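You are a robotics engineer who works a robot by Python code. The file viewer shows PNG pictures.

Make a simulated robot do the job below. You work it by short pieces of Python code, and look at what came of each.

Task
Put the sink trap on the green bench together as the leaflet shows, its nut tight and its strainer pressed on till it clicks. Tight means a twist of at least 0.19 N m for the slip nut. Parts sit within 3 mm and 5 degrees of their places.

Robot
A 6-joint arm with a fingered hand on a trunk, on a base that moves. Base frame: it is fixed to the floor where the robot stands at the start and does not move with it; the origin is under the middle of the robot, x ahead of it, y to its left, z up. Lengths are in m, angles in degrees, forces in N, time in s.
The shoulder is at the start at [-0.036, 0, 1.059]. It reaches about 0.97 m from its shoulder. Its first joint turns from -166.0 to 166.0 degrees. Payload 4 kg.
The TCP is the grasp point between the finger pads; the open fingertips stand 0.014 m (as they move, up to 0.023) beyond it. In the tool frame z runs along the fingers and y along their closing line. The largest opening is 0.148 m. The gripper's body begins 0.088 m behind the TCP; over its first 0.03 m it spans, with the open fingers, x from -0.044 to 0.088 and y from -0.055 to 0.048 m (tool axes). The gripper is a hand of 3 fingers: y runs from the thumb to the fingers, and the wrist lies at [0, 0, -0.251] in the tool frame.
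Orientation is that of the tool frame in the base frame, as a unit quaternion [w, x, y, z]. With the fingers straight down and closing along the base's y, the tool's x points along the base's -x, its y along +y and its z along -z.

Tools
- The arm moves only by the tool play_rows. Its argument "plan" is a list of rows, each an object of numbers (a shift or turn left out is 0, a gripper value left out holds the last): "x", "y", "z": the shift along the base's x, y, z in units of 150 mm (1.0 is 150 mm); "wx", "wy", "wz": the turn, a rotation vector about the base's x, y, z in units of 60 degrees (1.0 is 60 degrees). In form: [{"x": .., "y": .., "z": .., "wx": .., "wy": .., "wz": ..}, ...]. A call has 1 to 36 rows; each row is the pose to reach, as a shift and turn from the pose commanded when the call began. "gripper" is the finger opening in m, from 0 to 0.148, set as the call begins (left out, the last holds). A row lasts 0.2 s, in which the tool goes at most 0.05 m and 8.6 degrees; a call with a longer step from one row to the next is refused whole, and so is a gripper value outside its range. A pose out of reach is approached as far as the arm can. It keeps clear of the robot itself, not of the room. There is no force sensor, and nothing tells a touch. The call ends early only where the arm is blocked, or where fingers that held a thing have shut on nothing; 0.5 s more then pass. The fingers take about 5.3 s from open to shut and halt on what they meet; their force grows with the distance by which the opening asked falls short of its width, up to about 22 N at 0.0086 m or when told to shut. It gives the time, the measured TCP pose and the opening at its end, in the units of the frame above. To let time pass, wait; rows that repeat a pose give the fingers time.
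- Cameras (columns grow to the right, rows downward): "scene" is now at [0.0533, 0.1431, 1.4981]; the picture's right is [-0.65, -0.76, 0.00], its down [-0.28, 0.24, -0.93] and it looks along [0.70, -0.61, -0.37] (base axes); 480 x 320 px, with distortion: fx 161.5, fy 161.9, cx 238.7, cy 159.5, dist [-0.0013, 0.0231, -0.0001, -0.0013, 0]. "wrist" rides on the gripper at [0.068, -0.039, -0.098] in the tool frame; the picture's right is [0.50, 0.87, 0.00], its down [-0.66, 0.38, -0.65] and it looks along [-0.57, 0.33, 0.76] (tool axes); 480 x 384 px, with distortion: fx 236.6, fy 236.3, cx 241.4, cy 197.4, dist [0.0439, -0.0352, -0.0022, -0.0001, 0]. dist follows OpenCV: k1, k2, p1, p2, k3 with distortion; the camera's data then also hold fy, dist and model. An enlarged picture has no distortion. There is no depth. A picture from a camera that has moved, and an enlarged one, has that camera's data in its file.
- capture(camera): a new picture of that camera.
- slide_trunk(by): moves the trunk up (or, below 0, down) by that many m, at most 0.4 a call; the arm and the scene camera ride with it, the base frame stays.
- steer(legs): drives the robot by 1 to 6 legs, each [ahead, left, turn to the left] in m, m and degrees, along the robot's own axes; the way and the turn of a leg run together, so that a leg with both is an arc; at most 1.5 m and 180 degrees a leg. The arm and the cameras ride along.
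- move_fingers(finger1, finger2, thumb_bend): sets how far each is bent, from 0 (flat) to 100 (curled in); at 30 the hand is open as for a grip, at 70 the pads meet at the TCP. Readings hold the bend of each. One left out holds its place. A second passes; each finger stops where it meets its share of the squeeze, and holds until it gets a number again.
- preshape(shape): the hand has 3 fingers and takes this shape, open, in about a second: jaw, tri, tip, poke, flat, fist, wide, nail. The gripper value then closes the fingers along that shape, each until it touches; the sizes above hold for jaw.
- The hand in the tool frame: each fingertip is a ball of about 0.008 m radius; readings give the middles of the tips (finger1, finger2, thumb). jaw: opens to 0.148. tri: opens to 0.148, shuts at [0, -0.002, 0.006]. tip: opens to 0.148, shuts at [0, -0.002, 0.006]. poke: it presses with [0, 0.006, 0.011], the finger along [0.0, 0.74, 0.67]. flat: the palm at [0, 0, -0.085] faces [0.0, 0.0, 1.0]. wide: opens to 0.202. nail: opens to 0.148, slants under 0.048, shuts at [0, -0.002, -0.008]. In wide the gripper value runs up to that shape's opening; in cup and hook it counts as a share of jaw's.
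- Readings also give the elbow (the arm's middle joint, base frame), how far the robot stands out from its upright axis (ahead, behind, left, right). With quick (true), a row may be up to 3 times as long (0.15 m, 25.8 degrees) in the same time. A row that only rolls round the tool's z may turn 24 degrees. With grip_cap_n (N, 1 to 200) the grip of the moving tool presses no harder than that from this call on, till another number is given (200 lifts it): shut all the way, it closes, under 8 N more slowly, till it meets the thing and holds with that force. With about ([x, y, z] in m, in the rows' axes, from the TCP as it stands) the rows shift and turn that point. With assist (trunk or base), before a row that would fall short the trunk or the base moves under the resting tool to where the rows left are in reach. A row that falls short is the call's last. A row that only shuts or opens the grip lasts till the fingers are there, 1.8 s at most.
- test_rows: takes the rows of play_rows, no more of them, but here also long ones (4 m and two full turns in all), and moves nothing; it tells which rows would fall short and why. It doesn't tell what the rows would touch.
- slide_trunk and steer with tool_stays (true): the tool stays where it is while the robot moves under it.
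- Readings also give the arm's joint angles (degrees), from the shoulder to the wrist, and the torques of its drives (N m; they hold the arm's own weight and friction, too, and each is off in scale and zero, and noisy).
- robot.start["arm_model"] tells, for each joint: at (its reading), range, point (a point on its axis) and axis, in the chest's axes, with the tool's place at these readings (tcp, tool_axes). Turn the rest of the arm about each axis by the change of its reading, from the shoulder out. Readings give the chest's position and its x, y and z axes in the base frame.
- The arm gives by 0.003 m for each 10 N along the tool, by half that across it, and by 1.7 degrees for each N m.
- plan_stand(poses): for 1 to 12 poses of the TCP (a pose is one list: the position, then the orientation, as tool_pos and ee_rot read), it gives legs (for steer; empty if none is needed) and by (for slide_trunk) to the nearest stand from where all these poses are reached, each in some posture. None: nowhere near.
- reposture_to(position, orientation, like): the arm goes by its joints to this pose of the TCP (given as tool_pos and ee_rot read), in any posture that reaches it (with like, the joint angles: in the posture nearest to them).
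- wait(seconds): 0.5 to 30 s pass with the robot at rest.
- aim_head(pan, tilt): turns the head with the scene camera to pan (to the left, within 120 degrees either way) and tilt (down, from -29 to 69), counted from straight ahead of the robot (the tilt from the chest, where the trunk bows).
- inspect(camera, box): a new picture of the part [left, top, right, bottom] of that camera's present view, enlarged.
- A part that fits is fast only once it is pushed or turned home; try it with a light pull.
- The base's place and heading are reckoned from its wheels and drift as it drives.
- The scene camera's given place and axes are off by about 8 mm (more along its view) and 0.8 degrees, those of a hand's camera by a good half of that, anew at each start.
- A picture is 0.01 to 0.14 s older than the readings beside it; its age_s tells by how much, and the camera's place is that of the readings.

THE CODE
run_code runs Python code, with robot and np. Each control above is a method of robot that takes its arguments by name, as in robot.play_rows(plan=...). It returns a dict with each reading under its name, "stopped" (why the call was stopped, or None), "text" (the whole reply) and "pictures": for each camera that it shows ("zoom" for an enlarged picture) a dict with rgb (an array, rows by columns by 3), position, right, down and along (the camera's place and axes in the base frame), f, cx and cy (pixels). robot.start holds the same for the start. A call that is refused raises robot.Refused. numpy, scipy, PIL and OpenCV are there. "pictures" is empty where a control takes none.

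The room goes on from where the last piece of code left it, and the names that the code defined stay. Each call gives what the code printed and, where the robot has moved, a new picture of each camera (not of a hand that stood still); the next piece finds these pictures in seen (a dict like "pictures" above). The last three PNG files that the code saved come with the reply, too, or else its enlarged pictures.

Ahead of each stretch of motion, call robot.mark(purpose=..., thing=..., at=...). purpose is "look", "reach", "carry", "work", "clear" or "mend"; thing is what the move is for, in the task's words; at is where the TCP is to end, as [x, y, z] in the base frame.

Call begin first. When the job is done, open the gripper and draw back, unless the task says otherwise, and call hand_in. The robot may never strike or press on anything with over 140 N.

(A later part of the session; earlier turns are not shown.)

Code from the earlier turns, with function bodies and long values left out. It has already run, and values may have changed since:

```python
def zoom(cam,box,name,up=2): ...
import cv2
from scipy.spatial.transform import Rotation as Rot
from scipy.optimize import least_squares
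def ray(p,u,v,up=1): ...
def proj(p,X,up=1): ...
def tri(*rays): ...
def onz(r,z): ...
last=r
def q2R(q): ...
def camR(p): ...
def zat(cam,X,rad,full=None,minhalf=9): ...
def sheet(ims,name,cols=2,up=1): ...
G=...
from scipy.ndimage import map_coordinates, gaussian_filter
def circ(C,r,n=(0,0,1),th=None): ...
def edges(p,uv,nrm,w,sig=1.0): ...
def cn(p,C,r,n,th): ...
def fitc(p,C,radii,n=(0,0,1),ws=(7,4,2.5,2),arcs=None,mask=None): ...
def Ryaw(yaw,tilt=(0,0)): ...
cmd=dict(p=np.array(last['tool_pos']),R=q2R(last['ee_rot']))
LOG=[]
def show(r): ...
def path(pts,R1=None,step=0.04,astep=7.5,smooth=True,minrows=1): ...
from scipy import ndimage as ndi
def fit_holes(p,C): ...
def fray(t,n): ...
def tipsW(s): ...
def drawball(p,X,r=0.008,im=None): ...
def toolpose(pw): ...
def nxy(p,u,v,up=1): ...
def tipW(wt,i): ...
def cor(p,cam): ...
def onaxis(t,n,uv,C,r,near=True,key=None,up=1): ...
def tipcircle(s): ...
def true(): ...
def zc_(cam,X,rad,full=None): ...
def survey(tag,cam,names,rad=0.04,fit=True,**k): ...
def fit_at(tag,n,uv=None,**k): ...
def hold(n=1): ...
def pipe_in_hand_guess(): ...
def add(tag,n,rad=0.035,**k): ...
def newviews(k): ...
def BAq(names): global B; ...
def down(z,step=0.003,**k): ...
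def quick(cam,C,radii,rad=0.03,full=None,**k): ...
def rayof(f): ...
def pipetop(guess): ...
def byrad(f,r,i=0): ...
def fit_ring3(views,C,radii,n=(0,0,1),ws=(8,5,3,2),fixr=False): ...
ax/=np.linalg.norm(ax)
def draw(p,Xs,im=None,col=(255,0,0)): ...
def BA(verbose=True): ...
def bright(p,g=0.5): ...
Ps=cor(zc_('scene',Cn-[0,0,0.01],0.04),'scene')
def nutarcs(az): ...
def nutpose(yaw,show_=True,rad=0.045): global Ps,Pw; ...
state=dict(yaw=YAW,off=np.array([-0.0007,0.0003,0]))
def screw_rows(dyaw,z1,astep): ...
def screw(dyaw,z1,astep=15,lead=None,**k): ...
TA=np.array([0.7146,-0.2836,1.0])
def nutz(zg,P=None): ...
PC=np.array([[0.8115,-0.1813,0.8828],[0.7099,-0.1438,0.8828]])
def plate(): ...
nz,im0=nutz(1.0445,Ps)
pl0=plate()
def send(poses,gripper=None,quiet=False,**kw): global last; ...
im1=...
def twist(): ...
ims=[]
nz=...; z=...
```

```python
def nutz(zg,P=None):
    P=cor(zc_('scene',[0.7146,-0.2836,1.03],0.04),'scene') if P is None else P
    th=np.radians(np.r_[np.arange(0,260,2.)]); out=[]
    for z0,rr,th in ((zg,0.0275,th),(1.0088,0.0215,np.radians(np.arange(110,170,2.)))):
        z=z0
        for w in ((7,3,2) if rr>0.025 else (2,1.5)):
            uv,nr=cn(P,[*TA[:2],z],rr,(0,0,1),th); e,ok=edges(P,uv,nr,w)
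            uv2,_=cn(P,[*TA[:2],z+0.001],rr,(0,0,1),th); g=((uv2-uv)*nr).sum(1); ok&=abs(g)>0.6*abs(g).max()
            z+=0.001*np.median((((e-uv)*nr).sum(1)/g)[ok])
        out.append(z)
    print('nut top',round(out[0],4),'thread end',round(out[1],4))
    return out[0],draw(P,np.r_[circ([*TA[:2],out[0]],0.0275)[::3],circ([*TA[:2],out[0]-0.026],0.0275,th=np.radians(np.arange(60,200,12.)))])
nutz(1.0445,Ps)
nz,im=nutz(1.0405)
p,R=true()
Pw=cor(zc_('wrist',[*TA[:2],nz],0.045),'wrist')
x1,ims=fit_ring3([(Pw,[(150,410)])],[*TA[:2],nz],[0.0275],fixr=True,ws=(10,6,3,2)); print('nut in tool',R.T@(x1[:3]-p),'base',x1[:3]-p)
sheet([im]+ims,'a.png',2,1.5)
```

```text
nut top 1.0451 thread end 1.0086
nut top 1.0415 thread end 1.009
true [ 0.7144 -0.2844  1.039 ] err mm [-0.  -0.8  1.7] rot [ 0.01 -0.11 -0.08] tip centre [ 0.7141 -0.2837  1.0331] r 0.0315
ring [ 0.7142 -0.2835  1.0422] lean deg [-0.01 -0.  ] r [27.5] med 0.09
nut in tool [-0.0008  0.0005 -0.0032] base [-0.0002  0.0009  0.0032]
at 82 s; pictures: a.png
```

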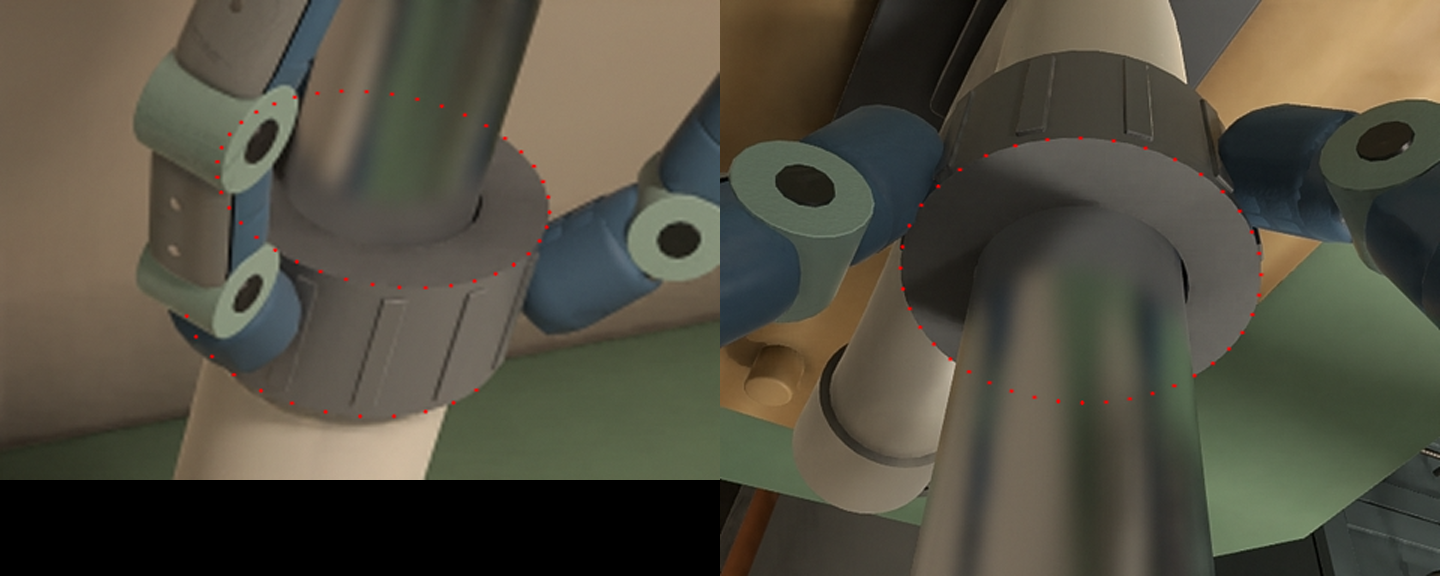

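```python
r=send(hold(1),gripper=0.066)
assert last['grip_width']>0.062
r=screw(330,1.0402,22.5)
r=send(hold(1),gripper=0.0); twist()
ims=[]; z=1.0393
for d in (66,66,66,66,66):
    z-=0.0025*d/360
    r=screw(-d,z,14); lag,tq=twist(); nz,im=nutz(nz-0.0025*d/360); ims.append(im)
    if tq>0.13 or lag>0.45 or r['stopped']: break
sheet(ims+[plate()],'a.png',3)
```

```text
t 83.2 stopped None pos [0.7143, -0.2838, 1.04] err mm [-0.1 -0.2  2.7] rot err [-0.24 -0.02  0.05] grip 0.0673 bend [52.0, 52.0, 52.0]
   tips [[0.0355, 0.0211, 0.0058], [-0.0364, 0.0213, 0.0056], [-0.0003, -0.0409, 0.0053]] 
   q [34.6, 19.4, 0.0, 82.2, 6.1, 70.1, 164.0] tau [0.74, -19.17, 1.01, -6.87, -0.02, 0.0, -0.06] chest [0.2172, 0.0017, 1.0654]
t 86.6 stopped None pos [0.7145, -0.2828, 1.0416] err mm [0.3 0.7 1.4] rot err [-0.11 -0.06  0.35] grip 0.0673 bend [52.0, 52.0, 52.0]
   tips [[0.0366, 0.0202, 0.0055], [-0.0364, 0.0213, 0.0056], [-0.0003, -0.0409, 0.0053]] 
   q [34.6, 19.4, 0.0, 81.8, 6.1, 70.6, -166.3] tau [1.03, -18.97, 0.78, -6.96, 0.06, -0.02, 0.0] chest [0.2172, 0.0017, 1.0654]
t 88.0 stopped None pos [0.7146, -0.2826, 1.0412] err mm [0.4 0.9 1. ] rot err [-0.11 -0.06  0.13] grip 0.0496 bend [57.0, 57.0, 57.0]
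   tips [[0.0287, 0.0163, 0.0049], [-0.0281, 0.0157, 0.0059], [-0.0003, -0.0321, 0.0047]] 
   q [34.6, 19.3, 0.0, 81.9, 6.1, 70.5, -166.0] tau [0.96, -19.57, 0.65, -7.34, -0.21, -0.13, -0.02] chest [0.2172, 0.0017, 1.0654]
   yaw 40 lag deg 0.11 0.13 tau7 -0.02 true z 1.0402
t 89.4 stopped None pos [0.7144, -0.284, 1.0401] err mm [ 0.4 -1.   1.3] rot err [-0.12  0.16 -0.13] grip 0.0501 bend [57.0, 57.0, 56.0]
   tips [[0.0287, 0.0163, 0.0049], [-0.0272, 0.016, 0.0059], [-0.0003, -0.0321, 0.0047]] 
   q [34.6, 19.5, 0.0, 81.8, 6.1, 70.7, -99.8] tau [0.59, -18.83, 0.66, -7.14, -0.17, -0.08, 0.08] chest [0.2172, 0.0017, 1.0655]
   yaw -26 lag deg -0.02 -0.13 tau7 0.08 true z 1.0405
nut top 1.041 thread end 1.0091
t 91.3 stopped None pos [0.7143, -0.2835, 1.0391] err mm [-0.1 -0.9  0.7] rot err [ 0.01 -0.11 -0.03] grip 0.0503 bend [57.0, 57.0, 56.0]
   tips [[0.0287, 0.0163, 0.0049], [-0.0281, 0.0161, 0.0055], [-0.0003, -0.0321, 0.0047]] 
   q [34.6, 19.3, 0.0, 82.2, 6.3, 70.2, -34.1] tau [0.8, -17.06, 0.77, -5.88, 0.15, 0.0, -0.01] chest [0.2171, 0.0017, 1.0655]
   yaw -92 lag deg 0.04 -0.03 tau7 -0.01 true z 1.0391
nut top 1.0405 thread end 1.0091
t 92.7 stopped None pos [0.7144, -0.2822, 1.0402] err mm [-0.5  0.6  2.3] rot err [-0.1   0.41 -0.1 ] grip 0.05 bend [57.0, 57.0, 56.0]
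   tips [[0.0287, 0.0163, 0.0049], [-0.0281, 0.0161, 0.0055], [-0.0003, -0.0321, 0.0047]] 
   q [34.4, 19.7, 0.0, 81.7, 5.9, 70.7, 32.3] tau [0.67, -16.81, 0.79, -7.05, 0.22, -0.5, -0.04] chest [0.2176, 0.0017, 1.064]
   yaw -158 lag deg -0.05 -0.1 tau7 -0.04 true z 1.0379
nut top 1.0403 thread end 1.0091
t 94.0 stopped None pos [0.7145, -0.2825, 1.0398] err mm [-0.4  0.9  2.3] rot err [ 0.11  0.07 -0.2 ] grip 0.05 bend [57.0, 57.0, 56.0]
   tips [[0.0287, 0.0163, 0.0049], [-0.0281, 0.0161, 0.0055], [-0.0003, -0.0321, 0.0047]] 
   q [34.6, 19.7, 0.0, 81.8, 6.3, 70.5, 98.2] tau [1.45, -16.98, 0.52, -7.13, -0.29, -0.69, 0.06] chest [0.2177, 0.0019, 1.064]
   yaw -224 lag deg -0.18 -0.2 tau7 0.06 true z 1.0381
nut top 1.0396 thread end 1.0088
t 95.4 stopped None pos [0.7152, -0.284, 1.0392] err mm [ 0.8 -0.4  2.2] rot err [ 0.05 -0.23 -0.2 ] grip 0.0498 bend [57.0, 57.0, 56.0]
   tips [[0.0287, 0.0163, 0.0049], [-0.0281, 0.0161, 0.0055], [-0.0003, -0.0321, 0.0047]] 
   q [34.6, 19.5, 0.0, 82.2, 6.4, 70.0, 164.1] tau [0.75, -16.66, 0.52, -7.36, -0.07, -0.6, 0.03] chest [0.2176, 0.0018, 1.064]
   yaw -290 lag deg -0.15 -0.2 tau7 0.03 true z 1.0387
nut top 1.0393 thread end 1.0087
at 95 s; pictures: scene, wrist, a.png
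```

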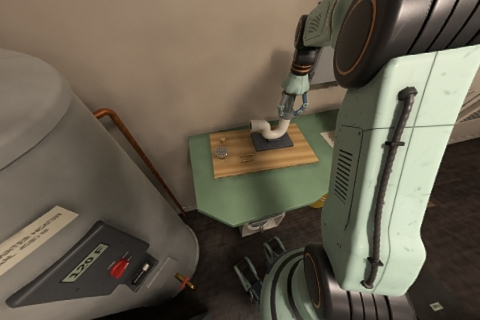

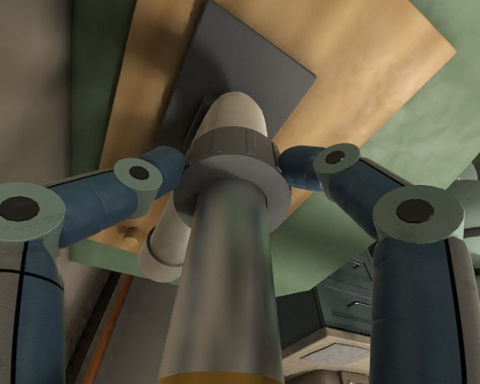

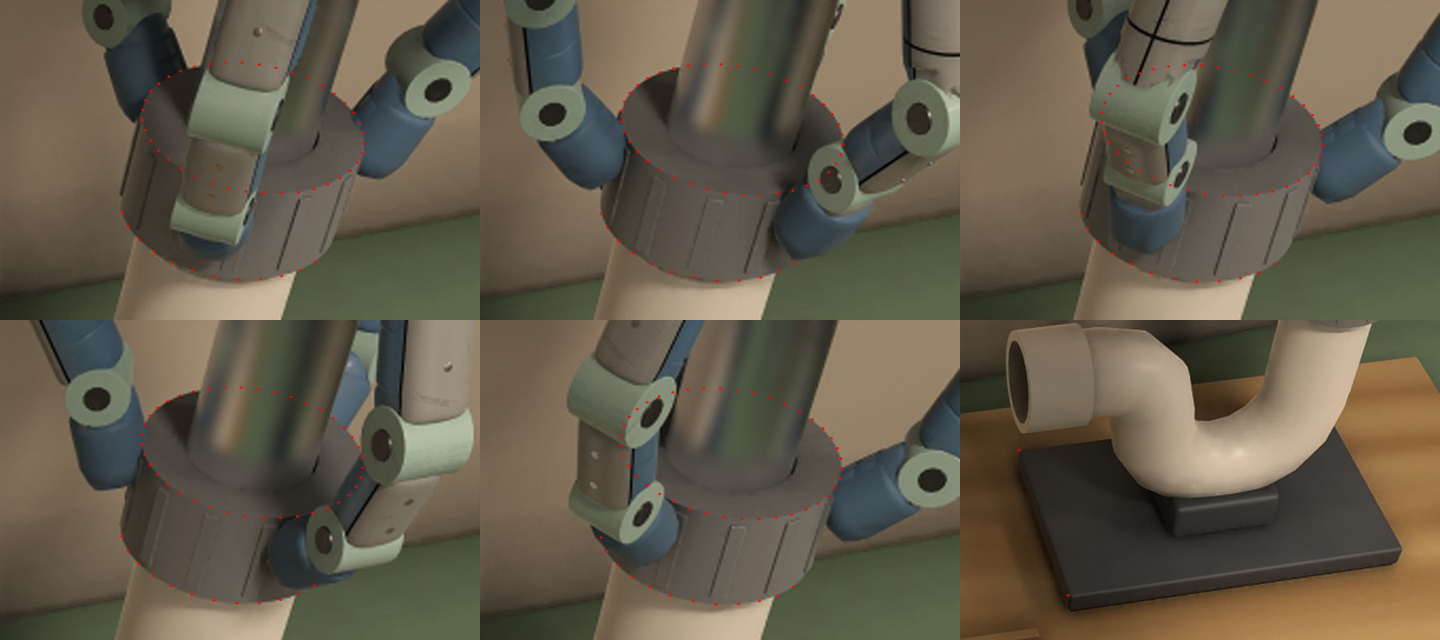

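```python
r=send(hold(1),gripper=0.066)
assert last['grip_width']>0.062
r=screw(330,1.0376,22.5)
r=send(hold(1),gripper=0.0); twist()
def ribs():
    P=robot.inspect(camera='wrist',box=[160,110,305,226])['pictures']['zoom']; return P['rgb']
ims=[]; z=1.0372; rb=[ribs()]
for d in (47,47,47,47,47,47,47):
    z-=0.0025*d/360
    r=screw(-d,z,12); lag,tq=twist(); nz,im=nutz(nz-0.0025*d/360); ims.append(im); rb.append(ribs())
    if tq>0.13 or lag>0.4 or r['stopped']: break
sheet(ims[-3:]+[plate()],'a.png',2); sheet([rb[0]]+rb[-2:],'b.png',3)
```

```text
t 96.4 stopped None pos [0.7155, -0.285, 1.0385] err mm [ 1.1 -1.4  1.5] rot err [-0.05 -0.3  -0.04] grip 0.0672 bend [52.0, 52.0, 52.0]
   tips [[0.0351, 0.0201, 0.006], [-0.0355, 0.0198, 0.0062], [-0.0001, -0.0407, 0.0054]] 
   q [34.7, 19.5, 0.0, 82.2, 6.4, 69.9, 163.8] tau [0.81, -18.97, 0.66, -6.4, 0.0, -0.03, -0.03] chest [0.2179, 0.0015, 1.064]
t 99.8 stopped None pos [0.7138, -0.2842, 1.0388] err mm [-0.4 -0.7  1.2] rot err [-0.12  0.3  -0.12] grip 0.0672 bend [52.0, 52.0, 51.0]
   tips [[0.0351, 0.0201, 0.006], [-0.0358, 0.0208, 0.0064], [-0.0001, -0.0407, 0.0054]] 
   q [34.5, 19.6, 0.0, 82.0, 5.9, 70.3, -165.8] tau [1.23, -18.93, 0.73, -6.84, -0.02, -0.04, 0.05] chest [0.218, 0.0015, 1.0641]
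t 101.3 stopped None pos [0.7136, -0.2841, 1.0383] err mm [-0.6 -0.6  0.7] rot err [-0.08  0.2  -0.38] grip 0.0514 bend [58.0, 57.0, 56.0]
   tips [[0.0268, 0.0163, 0.0046], [-0.0275, 0.0155, 0.005], [0.0, -0.0318, 0.0052]] 
   q [34.5, 19.6, 0.0, 82.1, 6.0, 70.2, -165.5] tau [1.01, -18.95, 0.9, -8.14, -0.05, -0.09, -0.04] chest [0.218, 0.0015, 1.064]
   yaw 40 lag deg -0.29 -0.38 tau7 -0.04 true z 1.0366
t 102.5 stopped None pos [0.7133, -0.2828, 1.0376] err mm [-0.7  0.3  0.7] rot err [0.09 0.15 0.  ] grip 0.052 bend [58.0, 57.0, 56.0]
   tips [[0.0268, 0.0163, 0.0046], [-0.0285, 0.0169, 0.005], [0.0, -0.0318, 0.0052]] 
   q [34.6, 19.6, 0.0, 82.2, 6.2, 70.2, -119.0] tau [1.06, -19.2, 1.07, -7.67, 0.04, -0.65, 0.03] chest [0.2177, 0.0017, 1.064]
   yaw -7 lag deg 0.05 0.0 tau7 0.03 true z 1.0366
nut top 1.0388 thread end 1.0085
t 103.9 stopped None pos [0.7138, -0.2826, 1.0372] err mm [-0.3  0.2  0.7] rot err [-0.05 -0.    0.25] grip 0.0516 bend [58.0, 57.0, 56.0]
   tips [[0.0282, 0.0131, 0.0055], [-0.0271, 0.0182, 0.0049], [0.0, -0.0318, 0.0052]] 
   q [34.5, 19.5, 0.0, 82.4, 6.3, 69.9, -72.3] tau [1.11, -17.91, 0.64, -7.39, 0.03, 0.1, 0.27] chest [0.218, 0.0015, 1.0641]
   yaw -54 lag deg 0.27 0.25 tau7 0.27 true z 1.0372
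nut top 1.0386 thread end 1.0081
at 104 s; pictures: scene, wrist, a.png, b.png
```

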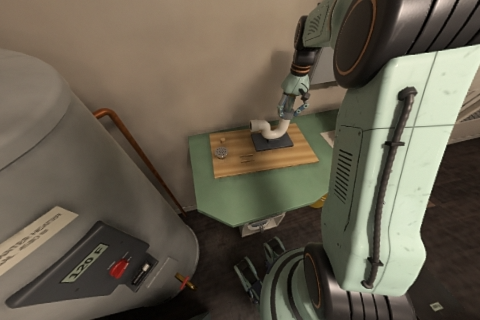

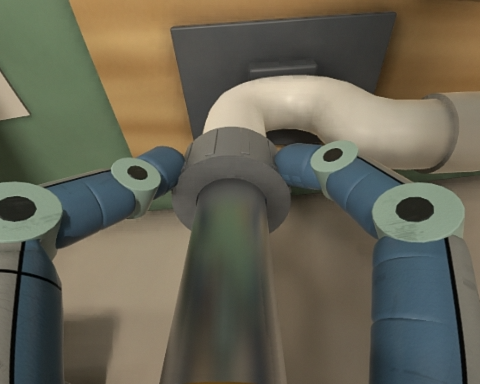

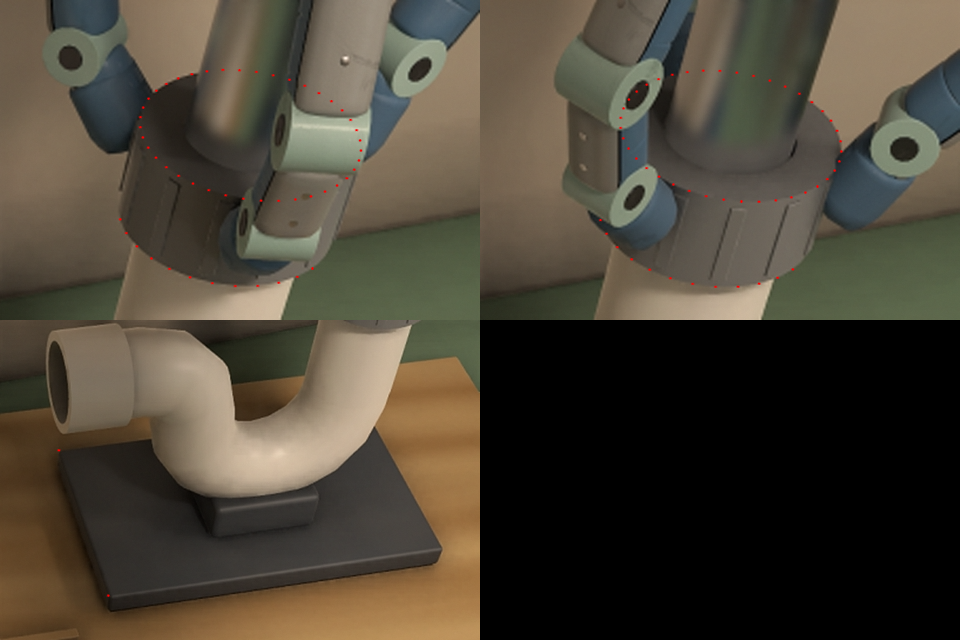

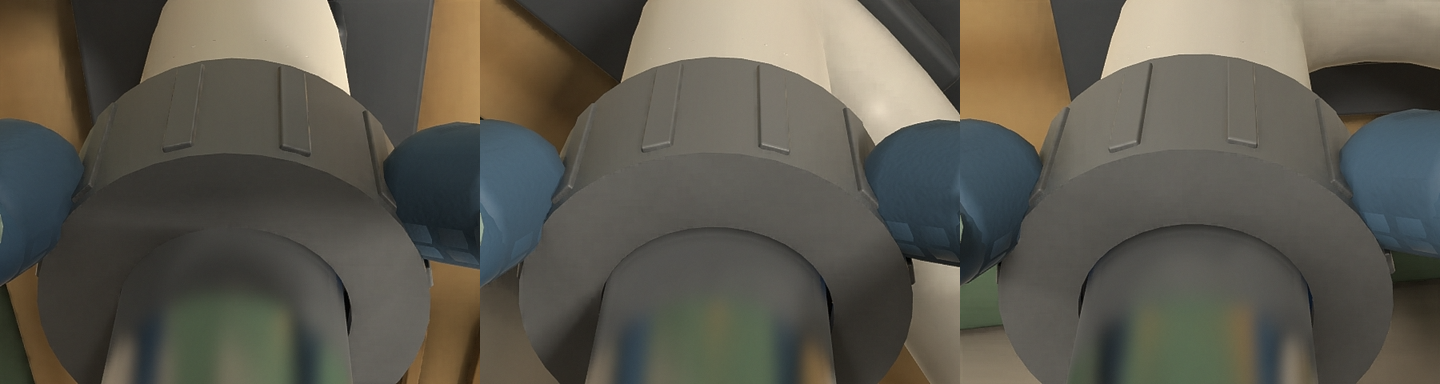

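```python
r=screw(-8,cmd['p'][2],4); lag,tq=twist(); nz,im=nutz(nz); rb.append(ribs())
sheet([im,plate()],'a.png',2); sheet(rb[-3:],'b.png',3)
print([robot.capture(camera='wrist').get('joint torques') for _ in range(3)])
```

```text
t 105.4 stopped None pos [0.7152, -0.2823, 1.0379] err mm [1.  0.4 1.4] rot err [0.16 0.13 1.33] grip 0.0512 bend [58.0, 58.0, 56.0]
   tips [[0.0291, 0.0133, 0.0042], [-0.0261, 0.0194, 0.0051], [0.0, -0.0318, 0.0052]] 
   q [34.5, 19.6, 0.0, 82.2, 6.3, 70.2, -65.2] tau [2.16, -21.86, 0.69, -8.65, 0.32, -0.29, 0.72] chest [0.2189, 0.0016, 1.065]
   yaw -62 lag deg 1.19 1.33 tau7 0.72 true z 1.0362
nut top 1.0387 thread end 1.0081
[None, None, None]
at 105 s; pictures: scene, wrist, a.png, b.png
```

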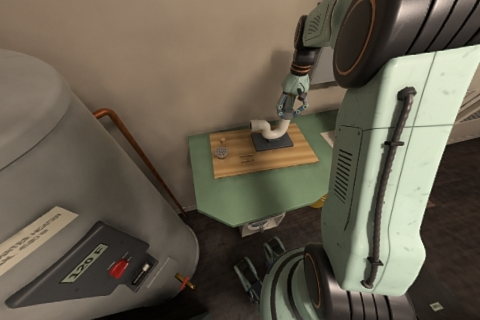

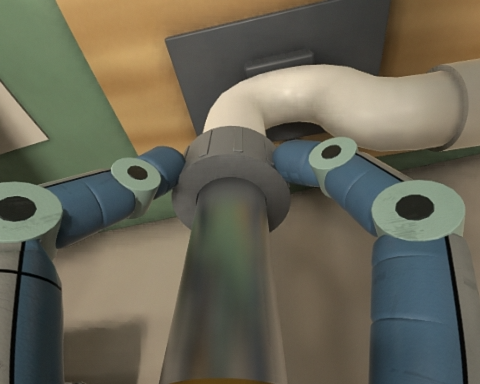

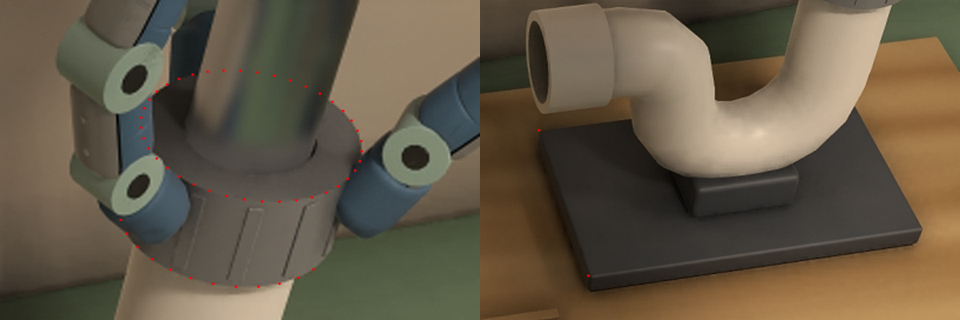

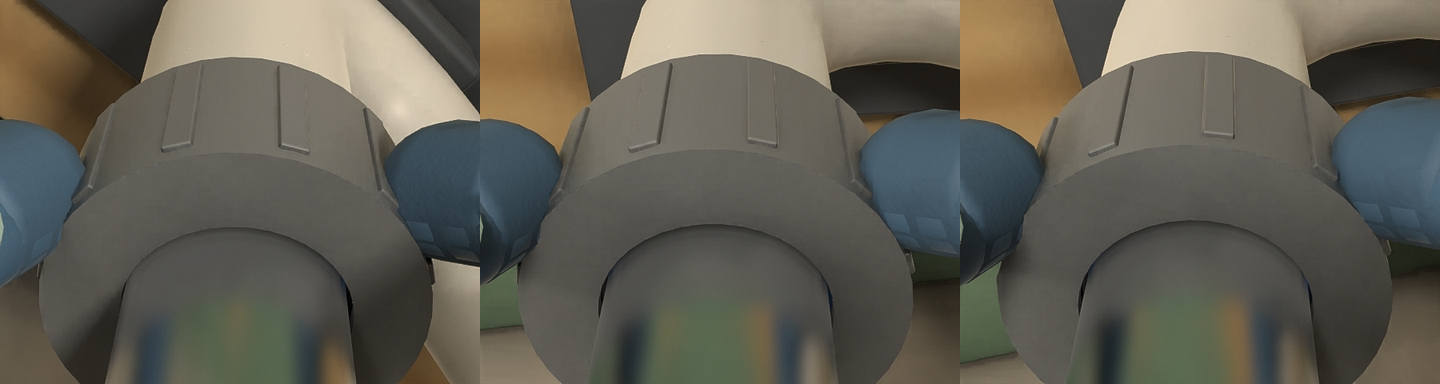

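```python
robot.mark(purpose='clear',thing='slip nut',at=[0.7143,-0.283,1.156])
r=send(hold(1),gripper=0.064)
sx,sy=G['strainer'][:2]+[-0.0003,0.0004]
robot.mark(purpose='reach',thing='strainer',at=[sx,sy,0.903])
r=send(path([[0.7143,-0.283,1.18],[sx-0.008,sy-0.05,1.13],[sx,sy,1.0],[sx,sy,0.935]],Ryaw(-25),step=0.038,smooth=0.035),gripper=0.076)
p,R=true()
def holes(cam,C,rad=0.04):
    P=cor(zc_(cam,C,rad),cam); return P,fit_holes(P,np.array(C))
Pw,f=holes('wrist',G['strainer']); print(f['C'],f['r'],f['inl'],byrad(f,0.01848),byrad(f,0.01848)-p)
Ps=cor(zc_('scene',G['strainer']-[0,0,0.01],0.04),'scene')
Pt=cor(zc_('scene',[0.7146,-0.2836,1.07],0.065),'scene')
Xs=np.r_[circ(G['strainer'],0.029)[::3],circ(G['strainer']-[0,0,0.008],0.029)[::3],circ(G['strainer']-[0,0,0.03],0.02)[::3],[G['strainer']+ax*t for t in np.linspace(-.028,.028,20)]]
sheet([draw(Pw,Xs),draw(Ps,Xs),Pt],'a.png',2,1.5)
```

```text
t 107.1 stopped None pos [0.7157, -0.2828, 1.0371] err mm [ 1.5 -0.1  0.6] rot err [ 0.05 -0.07 -0.1 ] grip 0.0638 bend [53.0, 53.0, 53.0]
   tips [[0.0346, 0.0208, 0.0057], [-0.0355, 0.0196, 0.0061], [0.0007, -0.0402, 0.0061]] 
   q [34.6, 19.5, 0.0, 82.1, 6.3, 70.2, -63.8] tau [0.61, -18.37, 1.18, -6.8, 0.0, 0.01, -0.01] chest [0.2187, 0.0018, 1.065]
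t 111.5 stopped None pos [0.7677, 0.0017, 0.935] err mm [0.6 0.2 0. ] rot err [-0.22  0.05  0.04] grip 0.0752 bend [50.0, 50.0, 50.0]
   tips [[0.0403, 0.0217, 0.0052], [-0.0393, 0.0233, 0.0053], [-0.0003, -0.0457, 0.0056]] 
   q [0.3, 20.1, 0.0, 97.0, -0.1, 52.8, -64.9] tau [-0.71, -19.4, 0.61, -5.85, 0.0, -0.01, 0.03] chest [0.2188, 0.0018, 1.0651]
true [ 0.766  -0.0005  0.9346] err mm [-1.  -2.  -0.4] rot [-0.18 -0.04  0.05] tip centre [ 0.766  -0.0004  0.9293] r 0.0457
[0.7668 0.0002 0.9016] [0.0185] 19 [0.7667 0.0002 0.9019] [ 0.0007  0.0006 -0.0328]
at 112 s; pictures: scene, wrist, a.png
```

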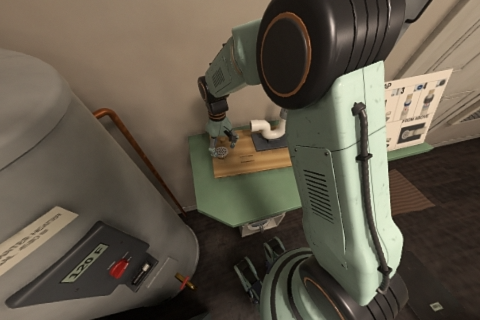

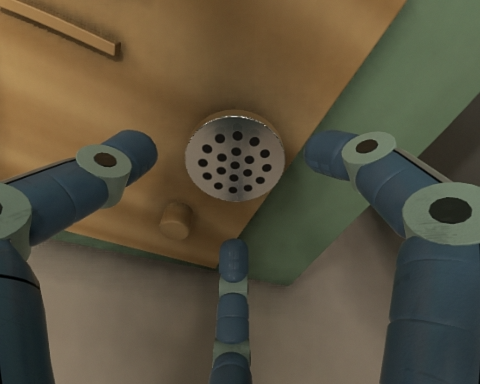

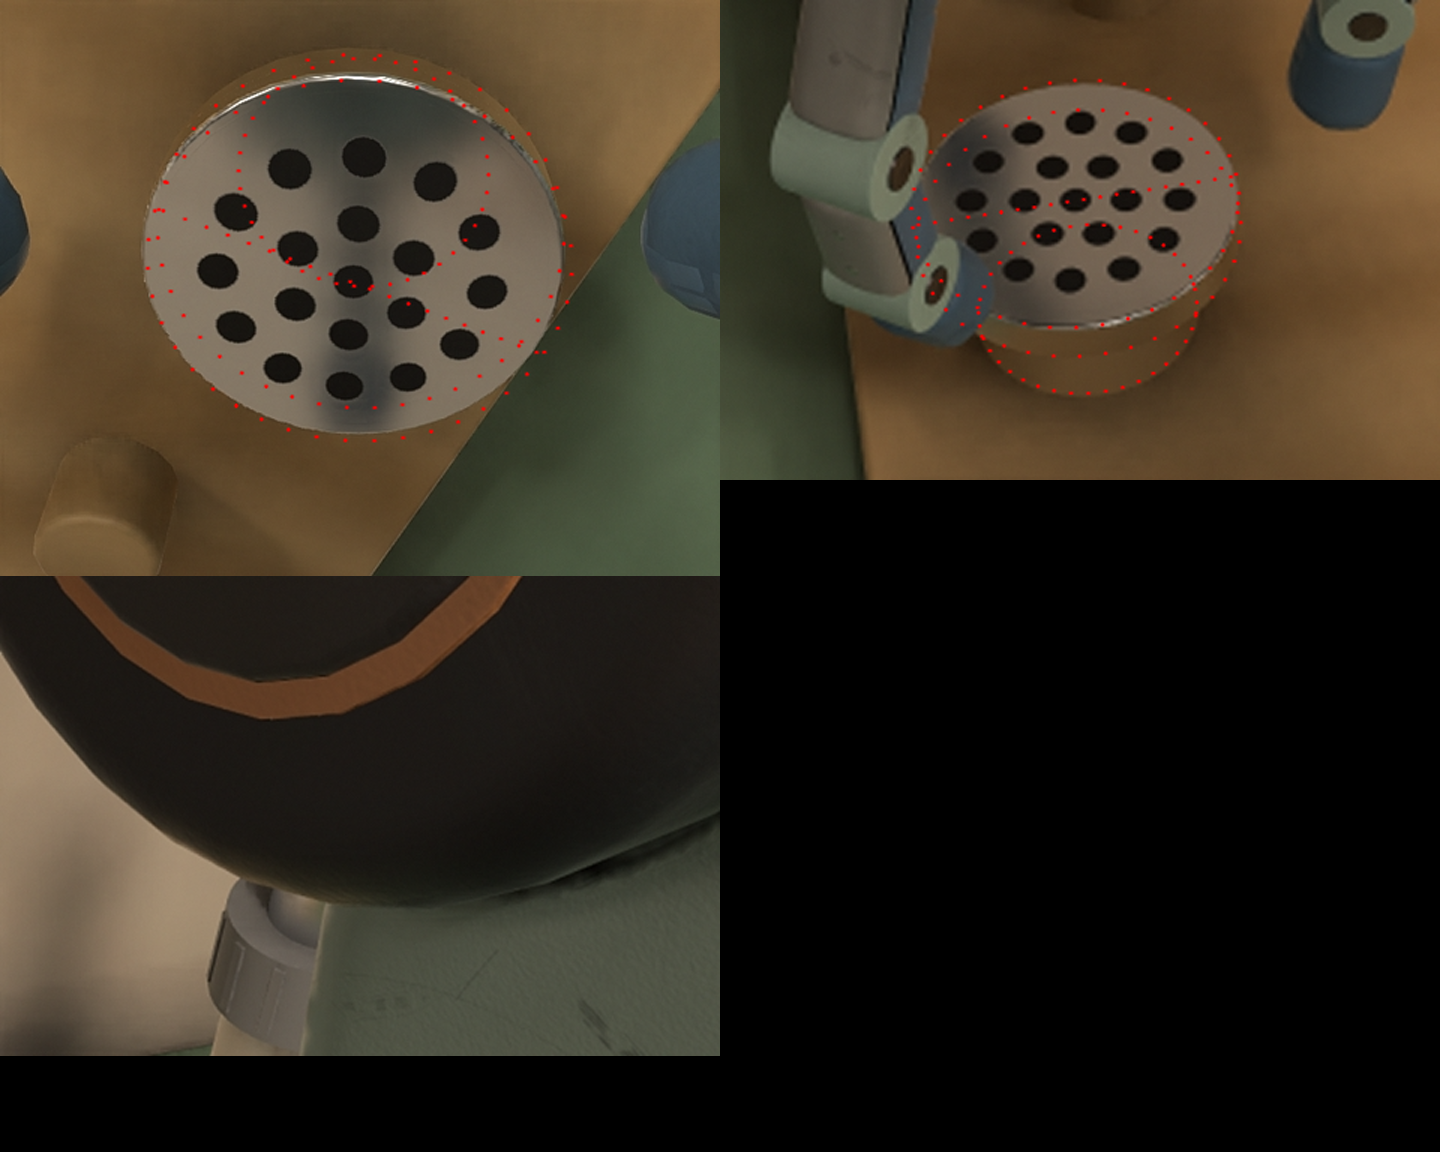

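```python
sx,sy=cmd['p'][:2]+[0.0003,0.0003]
r=send(path([[sx,sy,0.9035]],Ryaw(-35),step=0.012),gripper=0.070)
p,R=true()
Pw,f=holes('wrist',G['strainer']); d=byrad(f,0.01848)-p; print(f['inl'],d)
if np.linalg.norm(d[:2])<0.002 and -0.0028<d[2]<-0.0006:
    r=send(hold(1),gripper=0.0)
    p,R=true()
    Pw,f=holes('wrist',G['strainer']); d=byrad(f,0.01848)-p; print(f['inl'],d,R.T@d)
sheet([f['im'],zc_('scene',G['strainer'],0.045)],'a.png',2,1.5)
```

```text
t 112.7 stopped None pos [0.768, 0.0027, 0.9023] err mm [ 0.6  0.9 -1.2] rot err [-0.25 -0.04  0.09] grip 0.069 bend [51.0, 51.0, 51.0]
   tips [[0.037, 0.0214, 0.0062], [-0.0379, 0.0218, 0.006], [0.0001, -0.0434, 0.0065]] 
   q [0.2, 22.7, 0.0, 98.5, -0.2, 48.8, -54.8] tau [-0.61, -18.91, 0.75, -6.13, -0.03, 0.04, -0.04] chest [0.2188, 0.0018, 1.0651]
true [0.7672 0.0019 0.9025] err mm [-0.2  0.1 -1. ] rot [-0.08 -0.01  0.05] tip centre [0.7676 0.0015 0.8963] r 0.0433
19 [ 0.0011 -0.0003 -0.0015]
t 114.1 stopped None pos [0.768, 0.0027, 0.9024] err mm [ 0.6  0.9 -1.1] rot err [-0.14 -0.07  0.09] grip 0.0522 bend [57.0, 56.0, 56.0]
   tips [[0.0283, 0.0159, 0.0055], [-0.0285, 0.0177, 0.0057], [0.0004, -0.0328, 0.005]] 
   q [0.2, 22.7, 0.0, 98.5, -0.2, 48.8, -54.8] tau [-0.72, -19.31, 0.85, -6.27, -0.04, 0.14, -0.02] chest [0.2187, 0.0018, 1.065]
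true [0.7671 0.002  0.9026] err mm [-0.2  0.2 -0.9] rot [-0.07 -0.04  0.1 ] tip centre [0.7677 0.0017 0.8972] r 0.0329
19 [ 0.0012 -0.0008 -0.0009] [-0.0014  0.      0.0009]
at 114 s; pictures: scene, wrist, a.png
```

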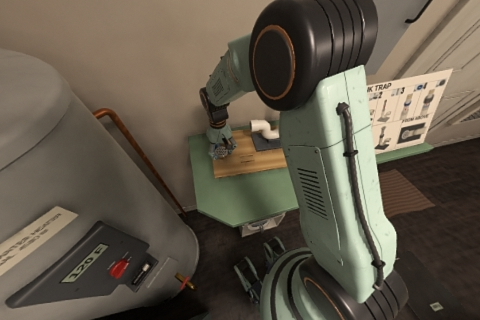

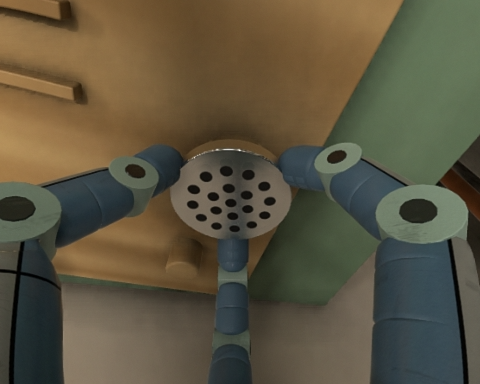

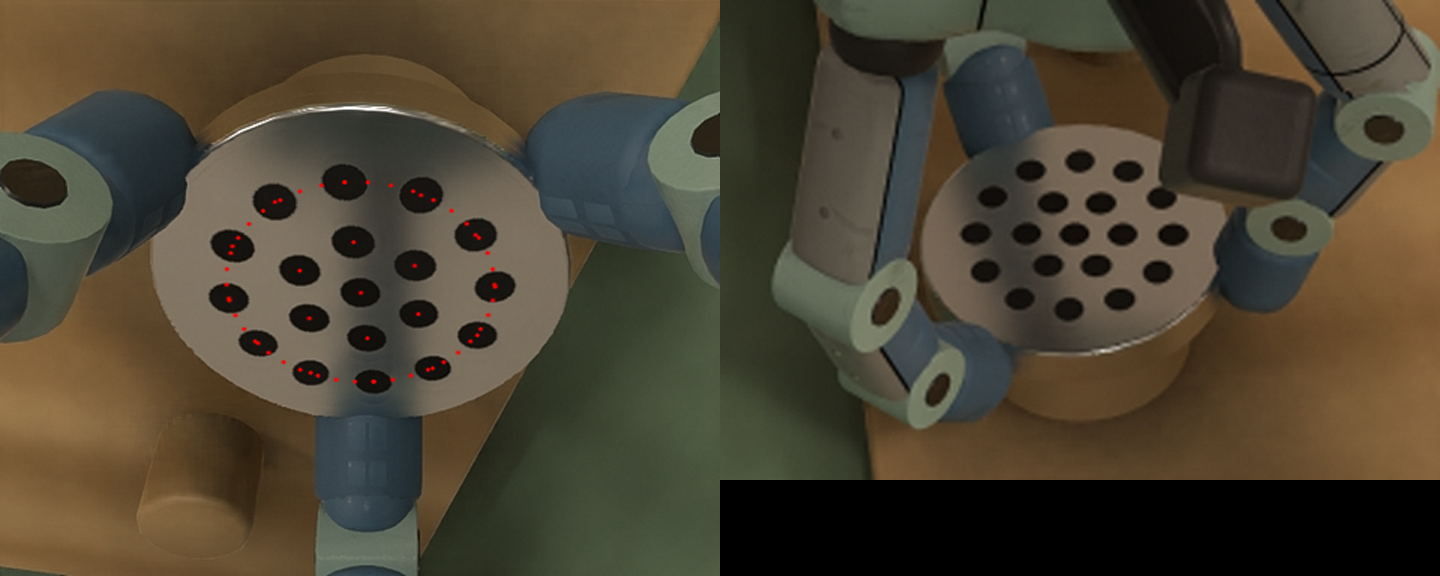

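```python
SH=R.T@d; off=Ryaw(35)@SH
tx,ty=G['pipeT'][:2]-off[:2]+[-0.0012,0.0008]
robot.mark(purpose='carry',thing='strainer',at=[tx,ty,1.14])
r=send(path([[sx,sy,1.07],[sx-0.012,sy-0.07,1.18],[tx,ty,1.185],[tx,ty,1.1595]],Ryaw(35),step=0.036,smooth=0.04))
p,R=true()
def hole_px(p,C):
    g=gaussian_filter(p['rgb'].astype(float).mean(2),0.7)
    poly=proj(p,circ(C,0.026)); m=np.zeros(g.shape,np.uint8); cv2.fillPoly(m,[poly.round().astype(np.int32)],1); m=m>0
    px=np.sqrt(m.sum()/np.pi)/0.026; k=int(px*0.011)|1
    bg=ndi.grey_closing(g,size=(k,k)); dk=np.percentile(g[m],6)
    b=(g<(bg+dk)/2)&(bg-g>6)&m
    lab,n=ndi.label(b); pts=[]
    for i in range(1,n+1):
        yy,xx=np.nonzero(lab==i)
        if 0.4<len(xx)/(np.pi*(0.003*px)**2)<1.9: pts.append((xx.mean(),yy.mean()))
    return np.array(pts)
def pattern(y):
    return np.r_[[y[:3]],circ(y[:3],0.01848*y[6],[y[3],y[4],1],y[5]+np.arange(6)*np.pi/3),circ(y[:3],0.01848,[y[3],y[4],1],y[5]+np.arange(12)*np.pi/6)]
def strainer_pose(pics,C,az=70):
    obs=[]
    for P in pics:
        f=fit_holes(P,np.array(C)); f=fit_holes(P,f['C']); px=hole_px(P,f['C'])
        uv=proj(P,pattern(np.r_[f['C'],0,0,np.radians(az),0.49])); D=np.linalg.norm(px[:,None]-uv[None],axis=2)
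        obs.append((P,px,D.argmin(1)))
    s=least_squares(lambda y:np.concatenate([(proj(P,pattern(y))[i]-px).ravel() for P,px,i in obs]),np.r_[C,0,0,np.radians(az),0.49],loss='soft_l1',f_scale=.5,x_scale=[1e-3]*3+[.03]*4)
    y=s.x; print('strainer top',y[:3],'lean',np.round(np.degrees(y[3:5]),2),'az',round(np.degrees(y[5]),1),round(y[6],3),'n',[len(o[1]) for o in obs],'med',round(float(np.median(abs(s.fun))),2))
    return y
Cs=p+R@SH
def look_strainer(Cs):
    global Pw,Ps
    Pw=cor(zc_('wrist',Cs-[0,0,0.014],0.05),'wrist');Ps=cor(zc_('scene',[0.715,-0.2837,1.13],0.042),'scene')
    y=strainer_pose([Pw,Ps],Cs); y1=strainer_pose([Pw],Cs)
    return y,y1
y,y1=look_strainer(Cs)
xp,ims2=fit_ring3([(Pw,[(195,295)]),(Ps,[(50,210)])],G['pipeT']-[0,0,0.014],[0.016],fixr=True)
def ov(P,y,im=None):
    n=np.array([y[3],y[4],1]); return draw(P,np.r_[pattern(y),circ(y[:3]-0.03*n,0.02,n)[::3]],im,(0,255,0))
sheet([ov(Pw,y,ims2[0]),ov(Ps,y,ims2[1]),Pw,Ps],'a.png',2,1.5)
```

```text
t 118.6 stopped None pos [0.713, -0.2852, 1.1607] err mm [ 0.4 -1.5  1.2] rot err [-0.14  0.07  0.17] grip 0.0522 bend [57.0, 56.0, 56.0]
   tips [[0.0283, 0.0159, 0.0055], [-0.0285, 0.0177, 0.0057], [0.0004, -0.0328, 0.005]] 
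   q [36.1, 18.0, 0.0, 64.5, 5.8, 89.4, -160.5] tau [1.33, -18.52, 0.96, -7.26, 0.03, 0.09, -0.04] chest [0.2186, 0.0019, 1.065]
true [ 0.713  -0.2848  1.1592] err mm [ 0.4 -1.1 -0.3] rot [-0.03  0.15  0.16] tip centre [ 0.7134 -0.2843  1.1538] r 0.0329
strainer top [ 0.7135 -0.2847  1.1591] lean [0.89 0.54] az 69.6 0.485 n [19, 20] med 0.69
strainer top [ 0.7139 -0.2842  1.1586] lean [ 1.03 -0.12] az 69.8 0.487 n [19] med 0.09
ring [ 0.7153 -0.2829  1.108 ] lean deg [-2.13 -0.45] r [15.9997] med 0.16
at 119 s; pictures: scene, wrist, a.png
```

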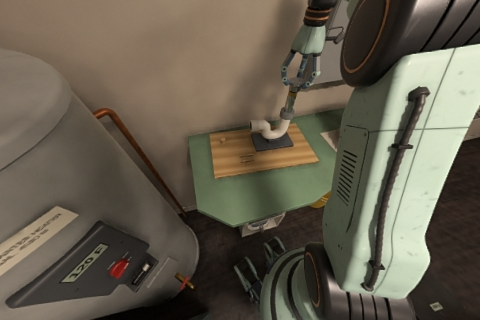

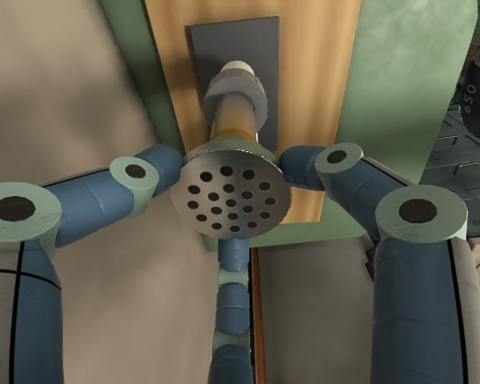

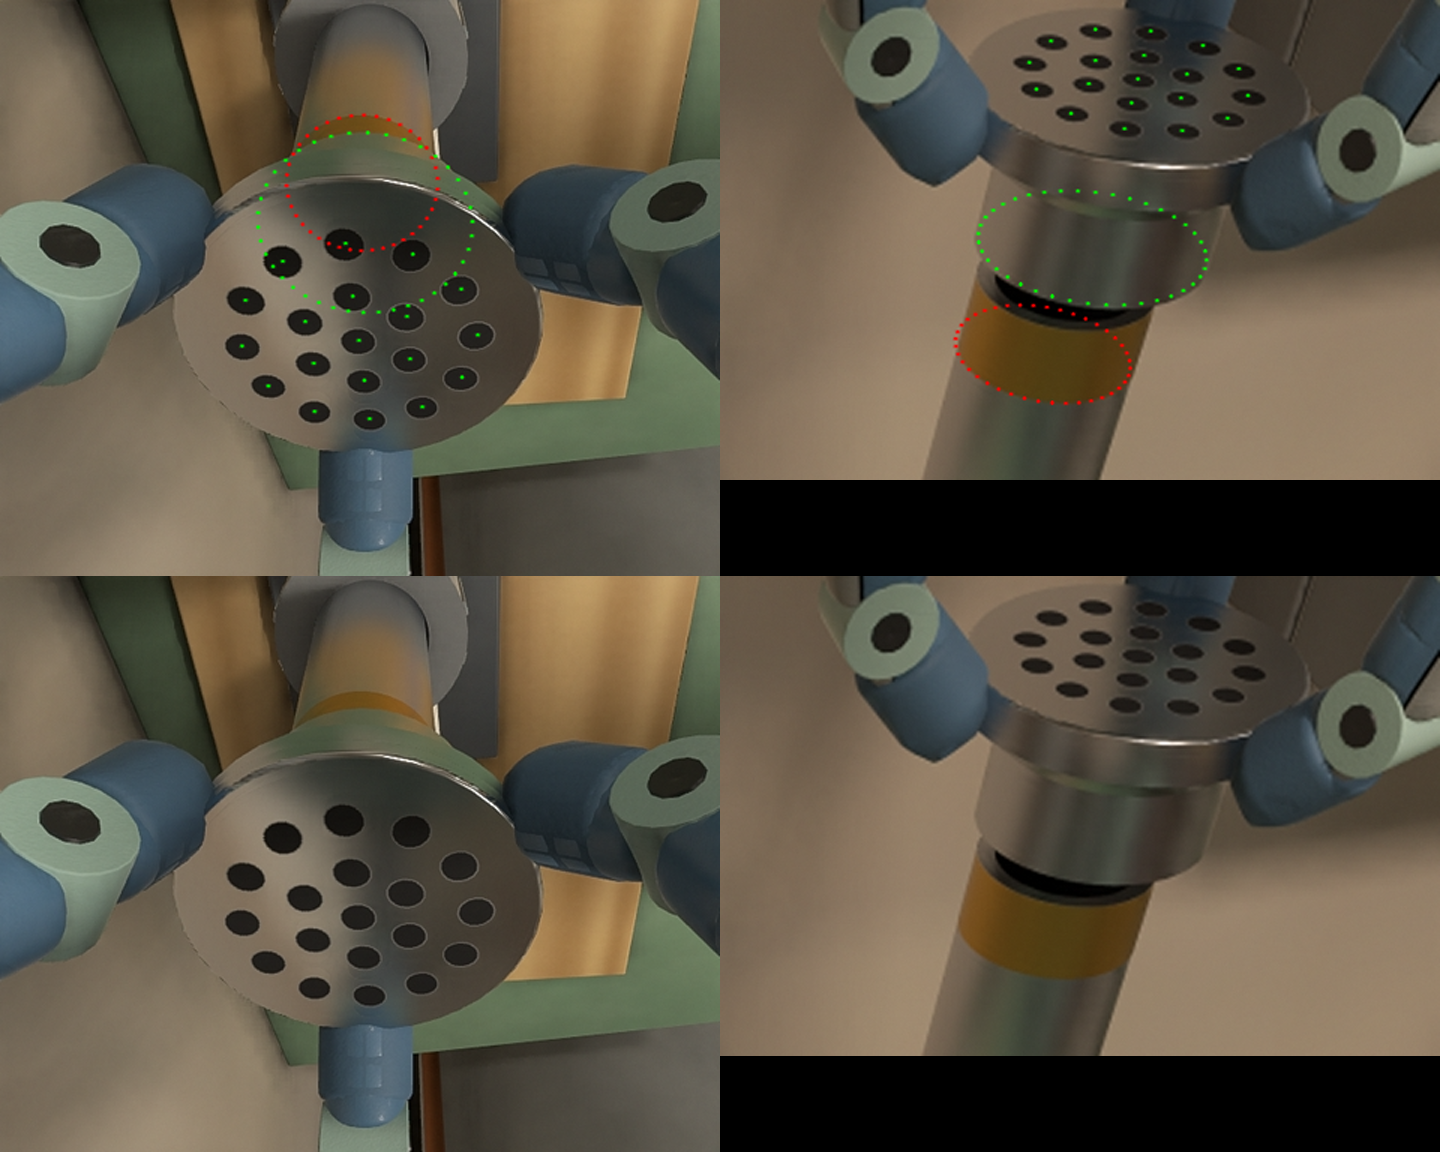

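```python
def fit_arc(views,C,r,n=(0,0,1),ws=(6,4,2,2)):
    x=np.array(C,float); ths=[np.radians(np.arange(a,b,2.)) for _,(a,b) in views]
    for w in ws:
        E=[(p,th,*edges(p,*cn(p,x,r,n,th),w)) for (p,_),th in zip(views,ths)]
        def res(y):
            o=[]
            for p,th,e,ok in E:
                uv,nr=cn(p,y,r,n,th); o.append(((e-uv)*nr).sum(1)[ok])
            return np.concatenate(o)
        s=least_squares(res,x,loss='cauchy',f_scale=max(.4,w/4),x_scale=1e-3); x=s.x
    return x,round(float(np.median(abs(s.fun))),2)
def rel(y):
    n=np.array([y[3],y[4],1]); Q=cor(zc_('wrist',G['pipeT']+[-0.005,-0.01,0],0.022),'wrist')
    a,ma=fit_arc([(Q,(205,285)),(Ps,(45,215))],y[:3]-0.0303*n,0.02,n); b,mb=fit_arc([(Q,(200,290)),(Ps,(45,215))],G['pipeT']-[0,0,0.014],0.016)
    print('sleeve',a,ma,'band',b,mb,'offset mm',(a-b-[0,0,0.014])*1000)
    Xs=np.r_[circ(a,0.02,n)[::3],circ(b,0.016)[::3]]; return [draw(Q,Xs),draw(Ps,Xs)]
rel(y)
r=send(path([cmd['p']+[0.0015,0.0012,-0.0045]],Ryaw(35,(0,-0.9)),step=0.004))
p,R=true()
y,y1=look_strainer(p+R@SH)
sheet(rel(y),'a.png',2,1.5)
```

```text
sleeve [ 0.7131 -0.2846  1.1284] 0.23 band [ 0.7131 -0.2813  1.1092] 0.1 offset mm [ 0.0169 -3.3172  5.2037]
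t 119.3 stopped None pos [0.7141, -0.2834, 1.1551] err mm [-0.  -0.9  0.1] rot err [-0.23  0.11  0.16] grip 0.0522 bend [57.0, 56.0, 56.0]
   tips [[0.0283, 0.0159, 0.0055], [-0.0285, 0.0177, 0.0057], [0.0004, -0.0328, 0.005]] 
   q [36.0, 17.3, 0.0, 66.3, 6.2, 87.6, -160.6] tau [0.5, -18.39, 0.72, -7.23, -0.12, -0.06, 0.04] chest [0.2187, 0.0018, 1.065]
true [ 0.7134 -0.2842  1.1558] err mm [-0.8 -1.7  0.8] rot [-0.04  0.21  0.15] tip centre [ 0.7139 -0.2837  1.1504] r 0.0329
strainer top [ 0.7147 -0.283   1.1545] lean [ 0.13 -0.11] az 69.7 0.49 n [19, 20] med 0.39
strainer top [ 0.7143 -0.2835  1.1551] lean [ 0.17 -0.15] az 69.8 0.487 n [19] med 0.07
sleeve [ 0.7151 -0.2835  1.1236] 0.37 band [ 0.7144 -0.2834  1.1077] 0.5 offset mm [ 0.6389 -0.0512  1.8897]
at 119 s; pictures: scene, wrist, a.png
```

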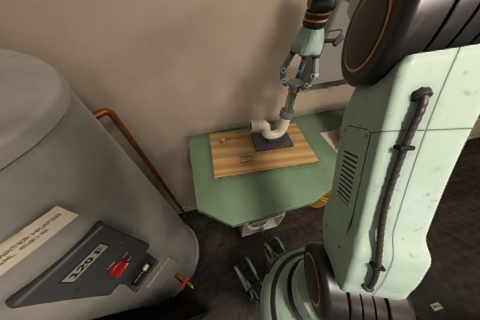

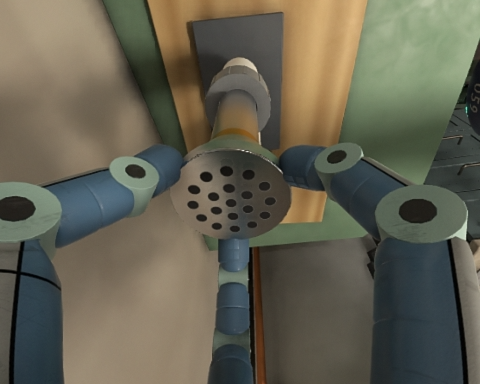

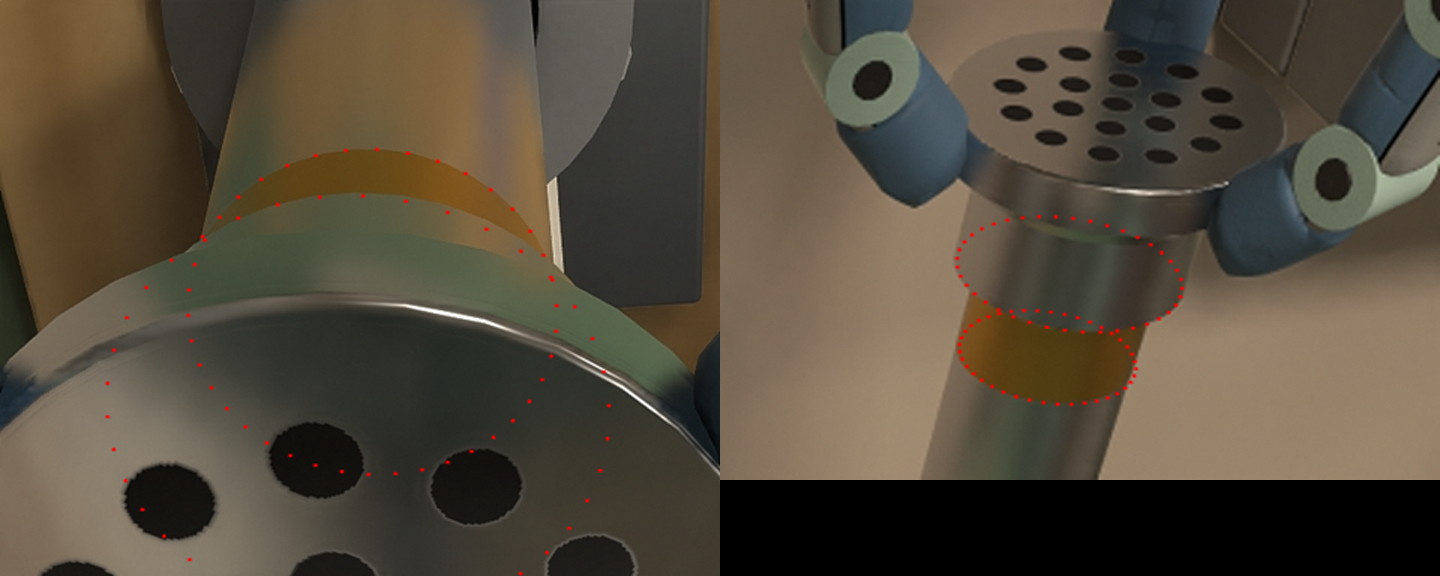

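```python
def rel(y):
    n=np.array([y[3],y[4],1]); Q=cor(zc_('wrist',G['pipeT']+[-0.005,-0.01,0],0.022),'wrist'); S=cor(zc_('scene',G['pipeT'],0.025),'scene')
    out=[];ims=[Q['rgb'].copy(),S['rgb'].copy()]
    for C,r_,aw in ((y[:3]-0.0303*n,0.02,(212,278)),(G['pipeT']-[0,0,0.014],0.016,(190,300))):
        rays=[]
        for k,(P,arc) in enumerate(((Q,aw),(S,(45,215)))):
            x=np.array(C[:2]); th=np.radians(np.arange(*arc,1.5))
            for w in (10,8,5,3,2,2):
                e,ok=edges(P,*cn(P,[*x,C[2]],r_,(0,0,1),th),w)
                def res(v):
                    uv,nr=cn(P,[*v,C[2]],r_,(0,0,1),th); return ((e-uv)*nr).sum(1)[ok]
                s=least_squares(res,x,loss='soft_l1',f_scale=max(.4,w/4),x_scale=1e-3); x=s.x
            X=np.r_[x,C[2]]; print('  ',X,round(float(np.median(abs(s.fun))),2)); dd=X-P['position']; rays.append((P['position'],dd/np.linalg.norm(dd)))
            draw(P,circ(X,r_)[::3],ims[k])
        out.append(tri(*rays)); print(out[-1])
    print('offset mm',(out[0][0]-out[1][0]-[0,0,0.014])*1000); return ims
sheet(rel(y),'a.png',2,2)
```

```text
[ 0.7141 -0.2837  1.1242] 0.21
   [ 0.7143 -0.2821  1.1242] 0.39
(array([ 0.7146, -0.283 ,  1.1236]), [0.0003, 0.0003])
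   [ 0.7144 -0.2833  1.1074] 0.19
   [ 0.7151 -0.2831  1.1074] 0.1
(array([ 0.7147, -0.2831,  1.1074]), [0.0003, 0.0003])
offset mm [-0.0784  0.0681  2.1811]
at 119 s; pictures: a.png
```

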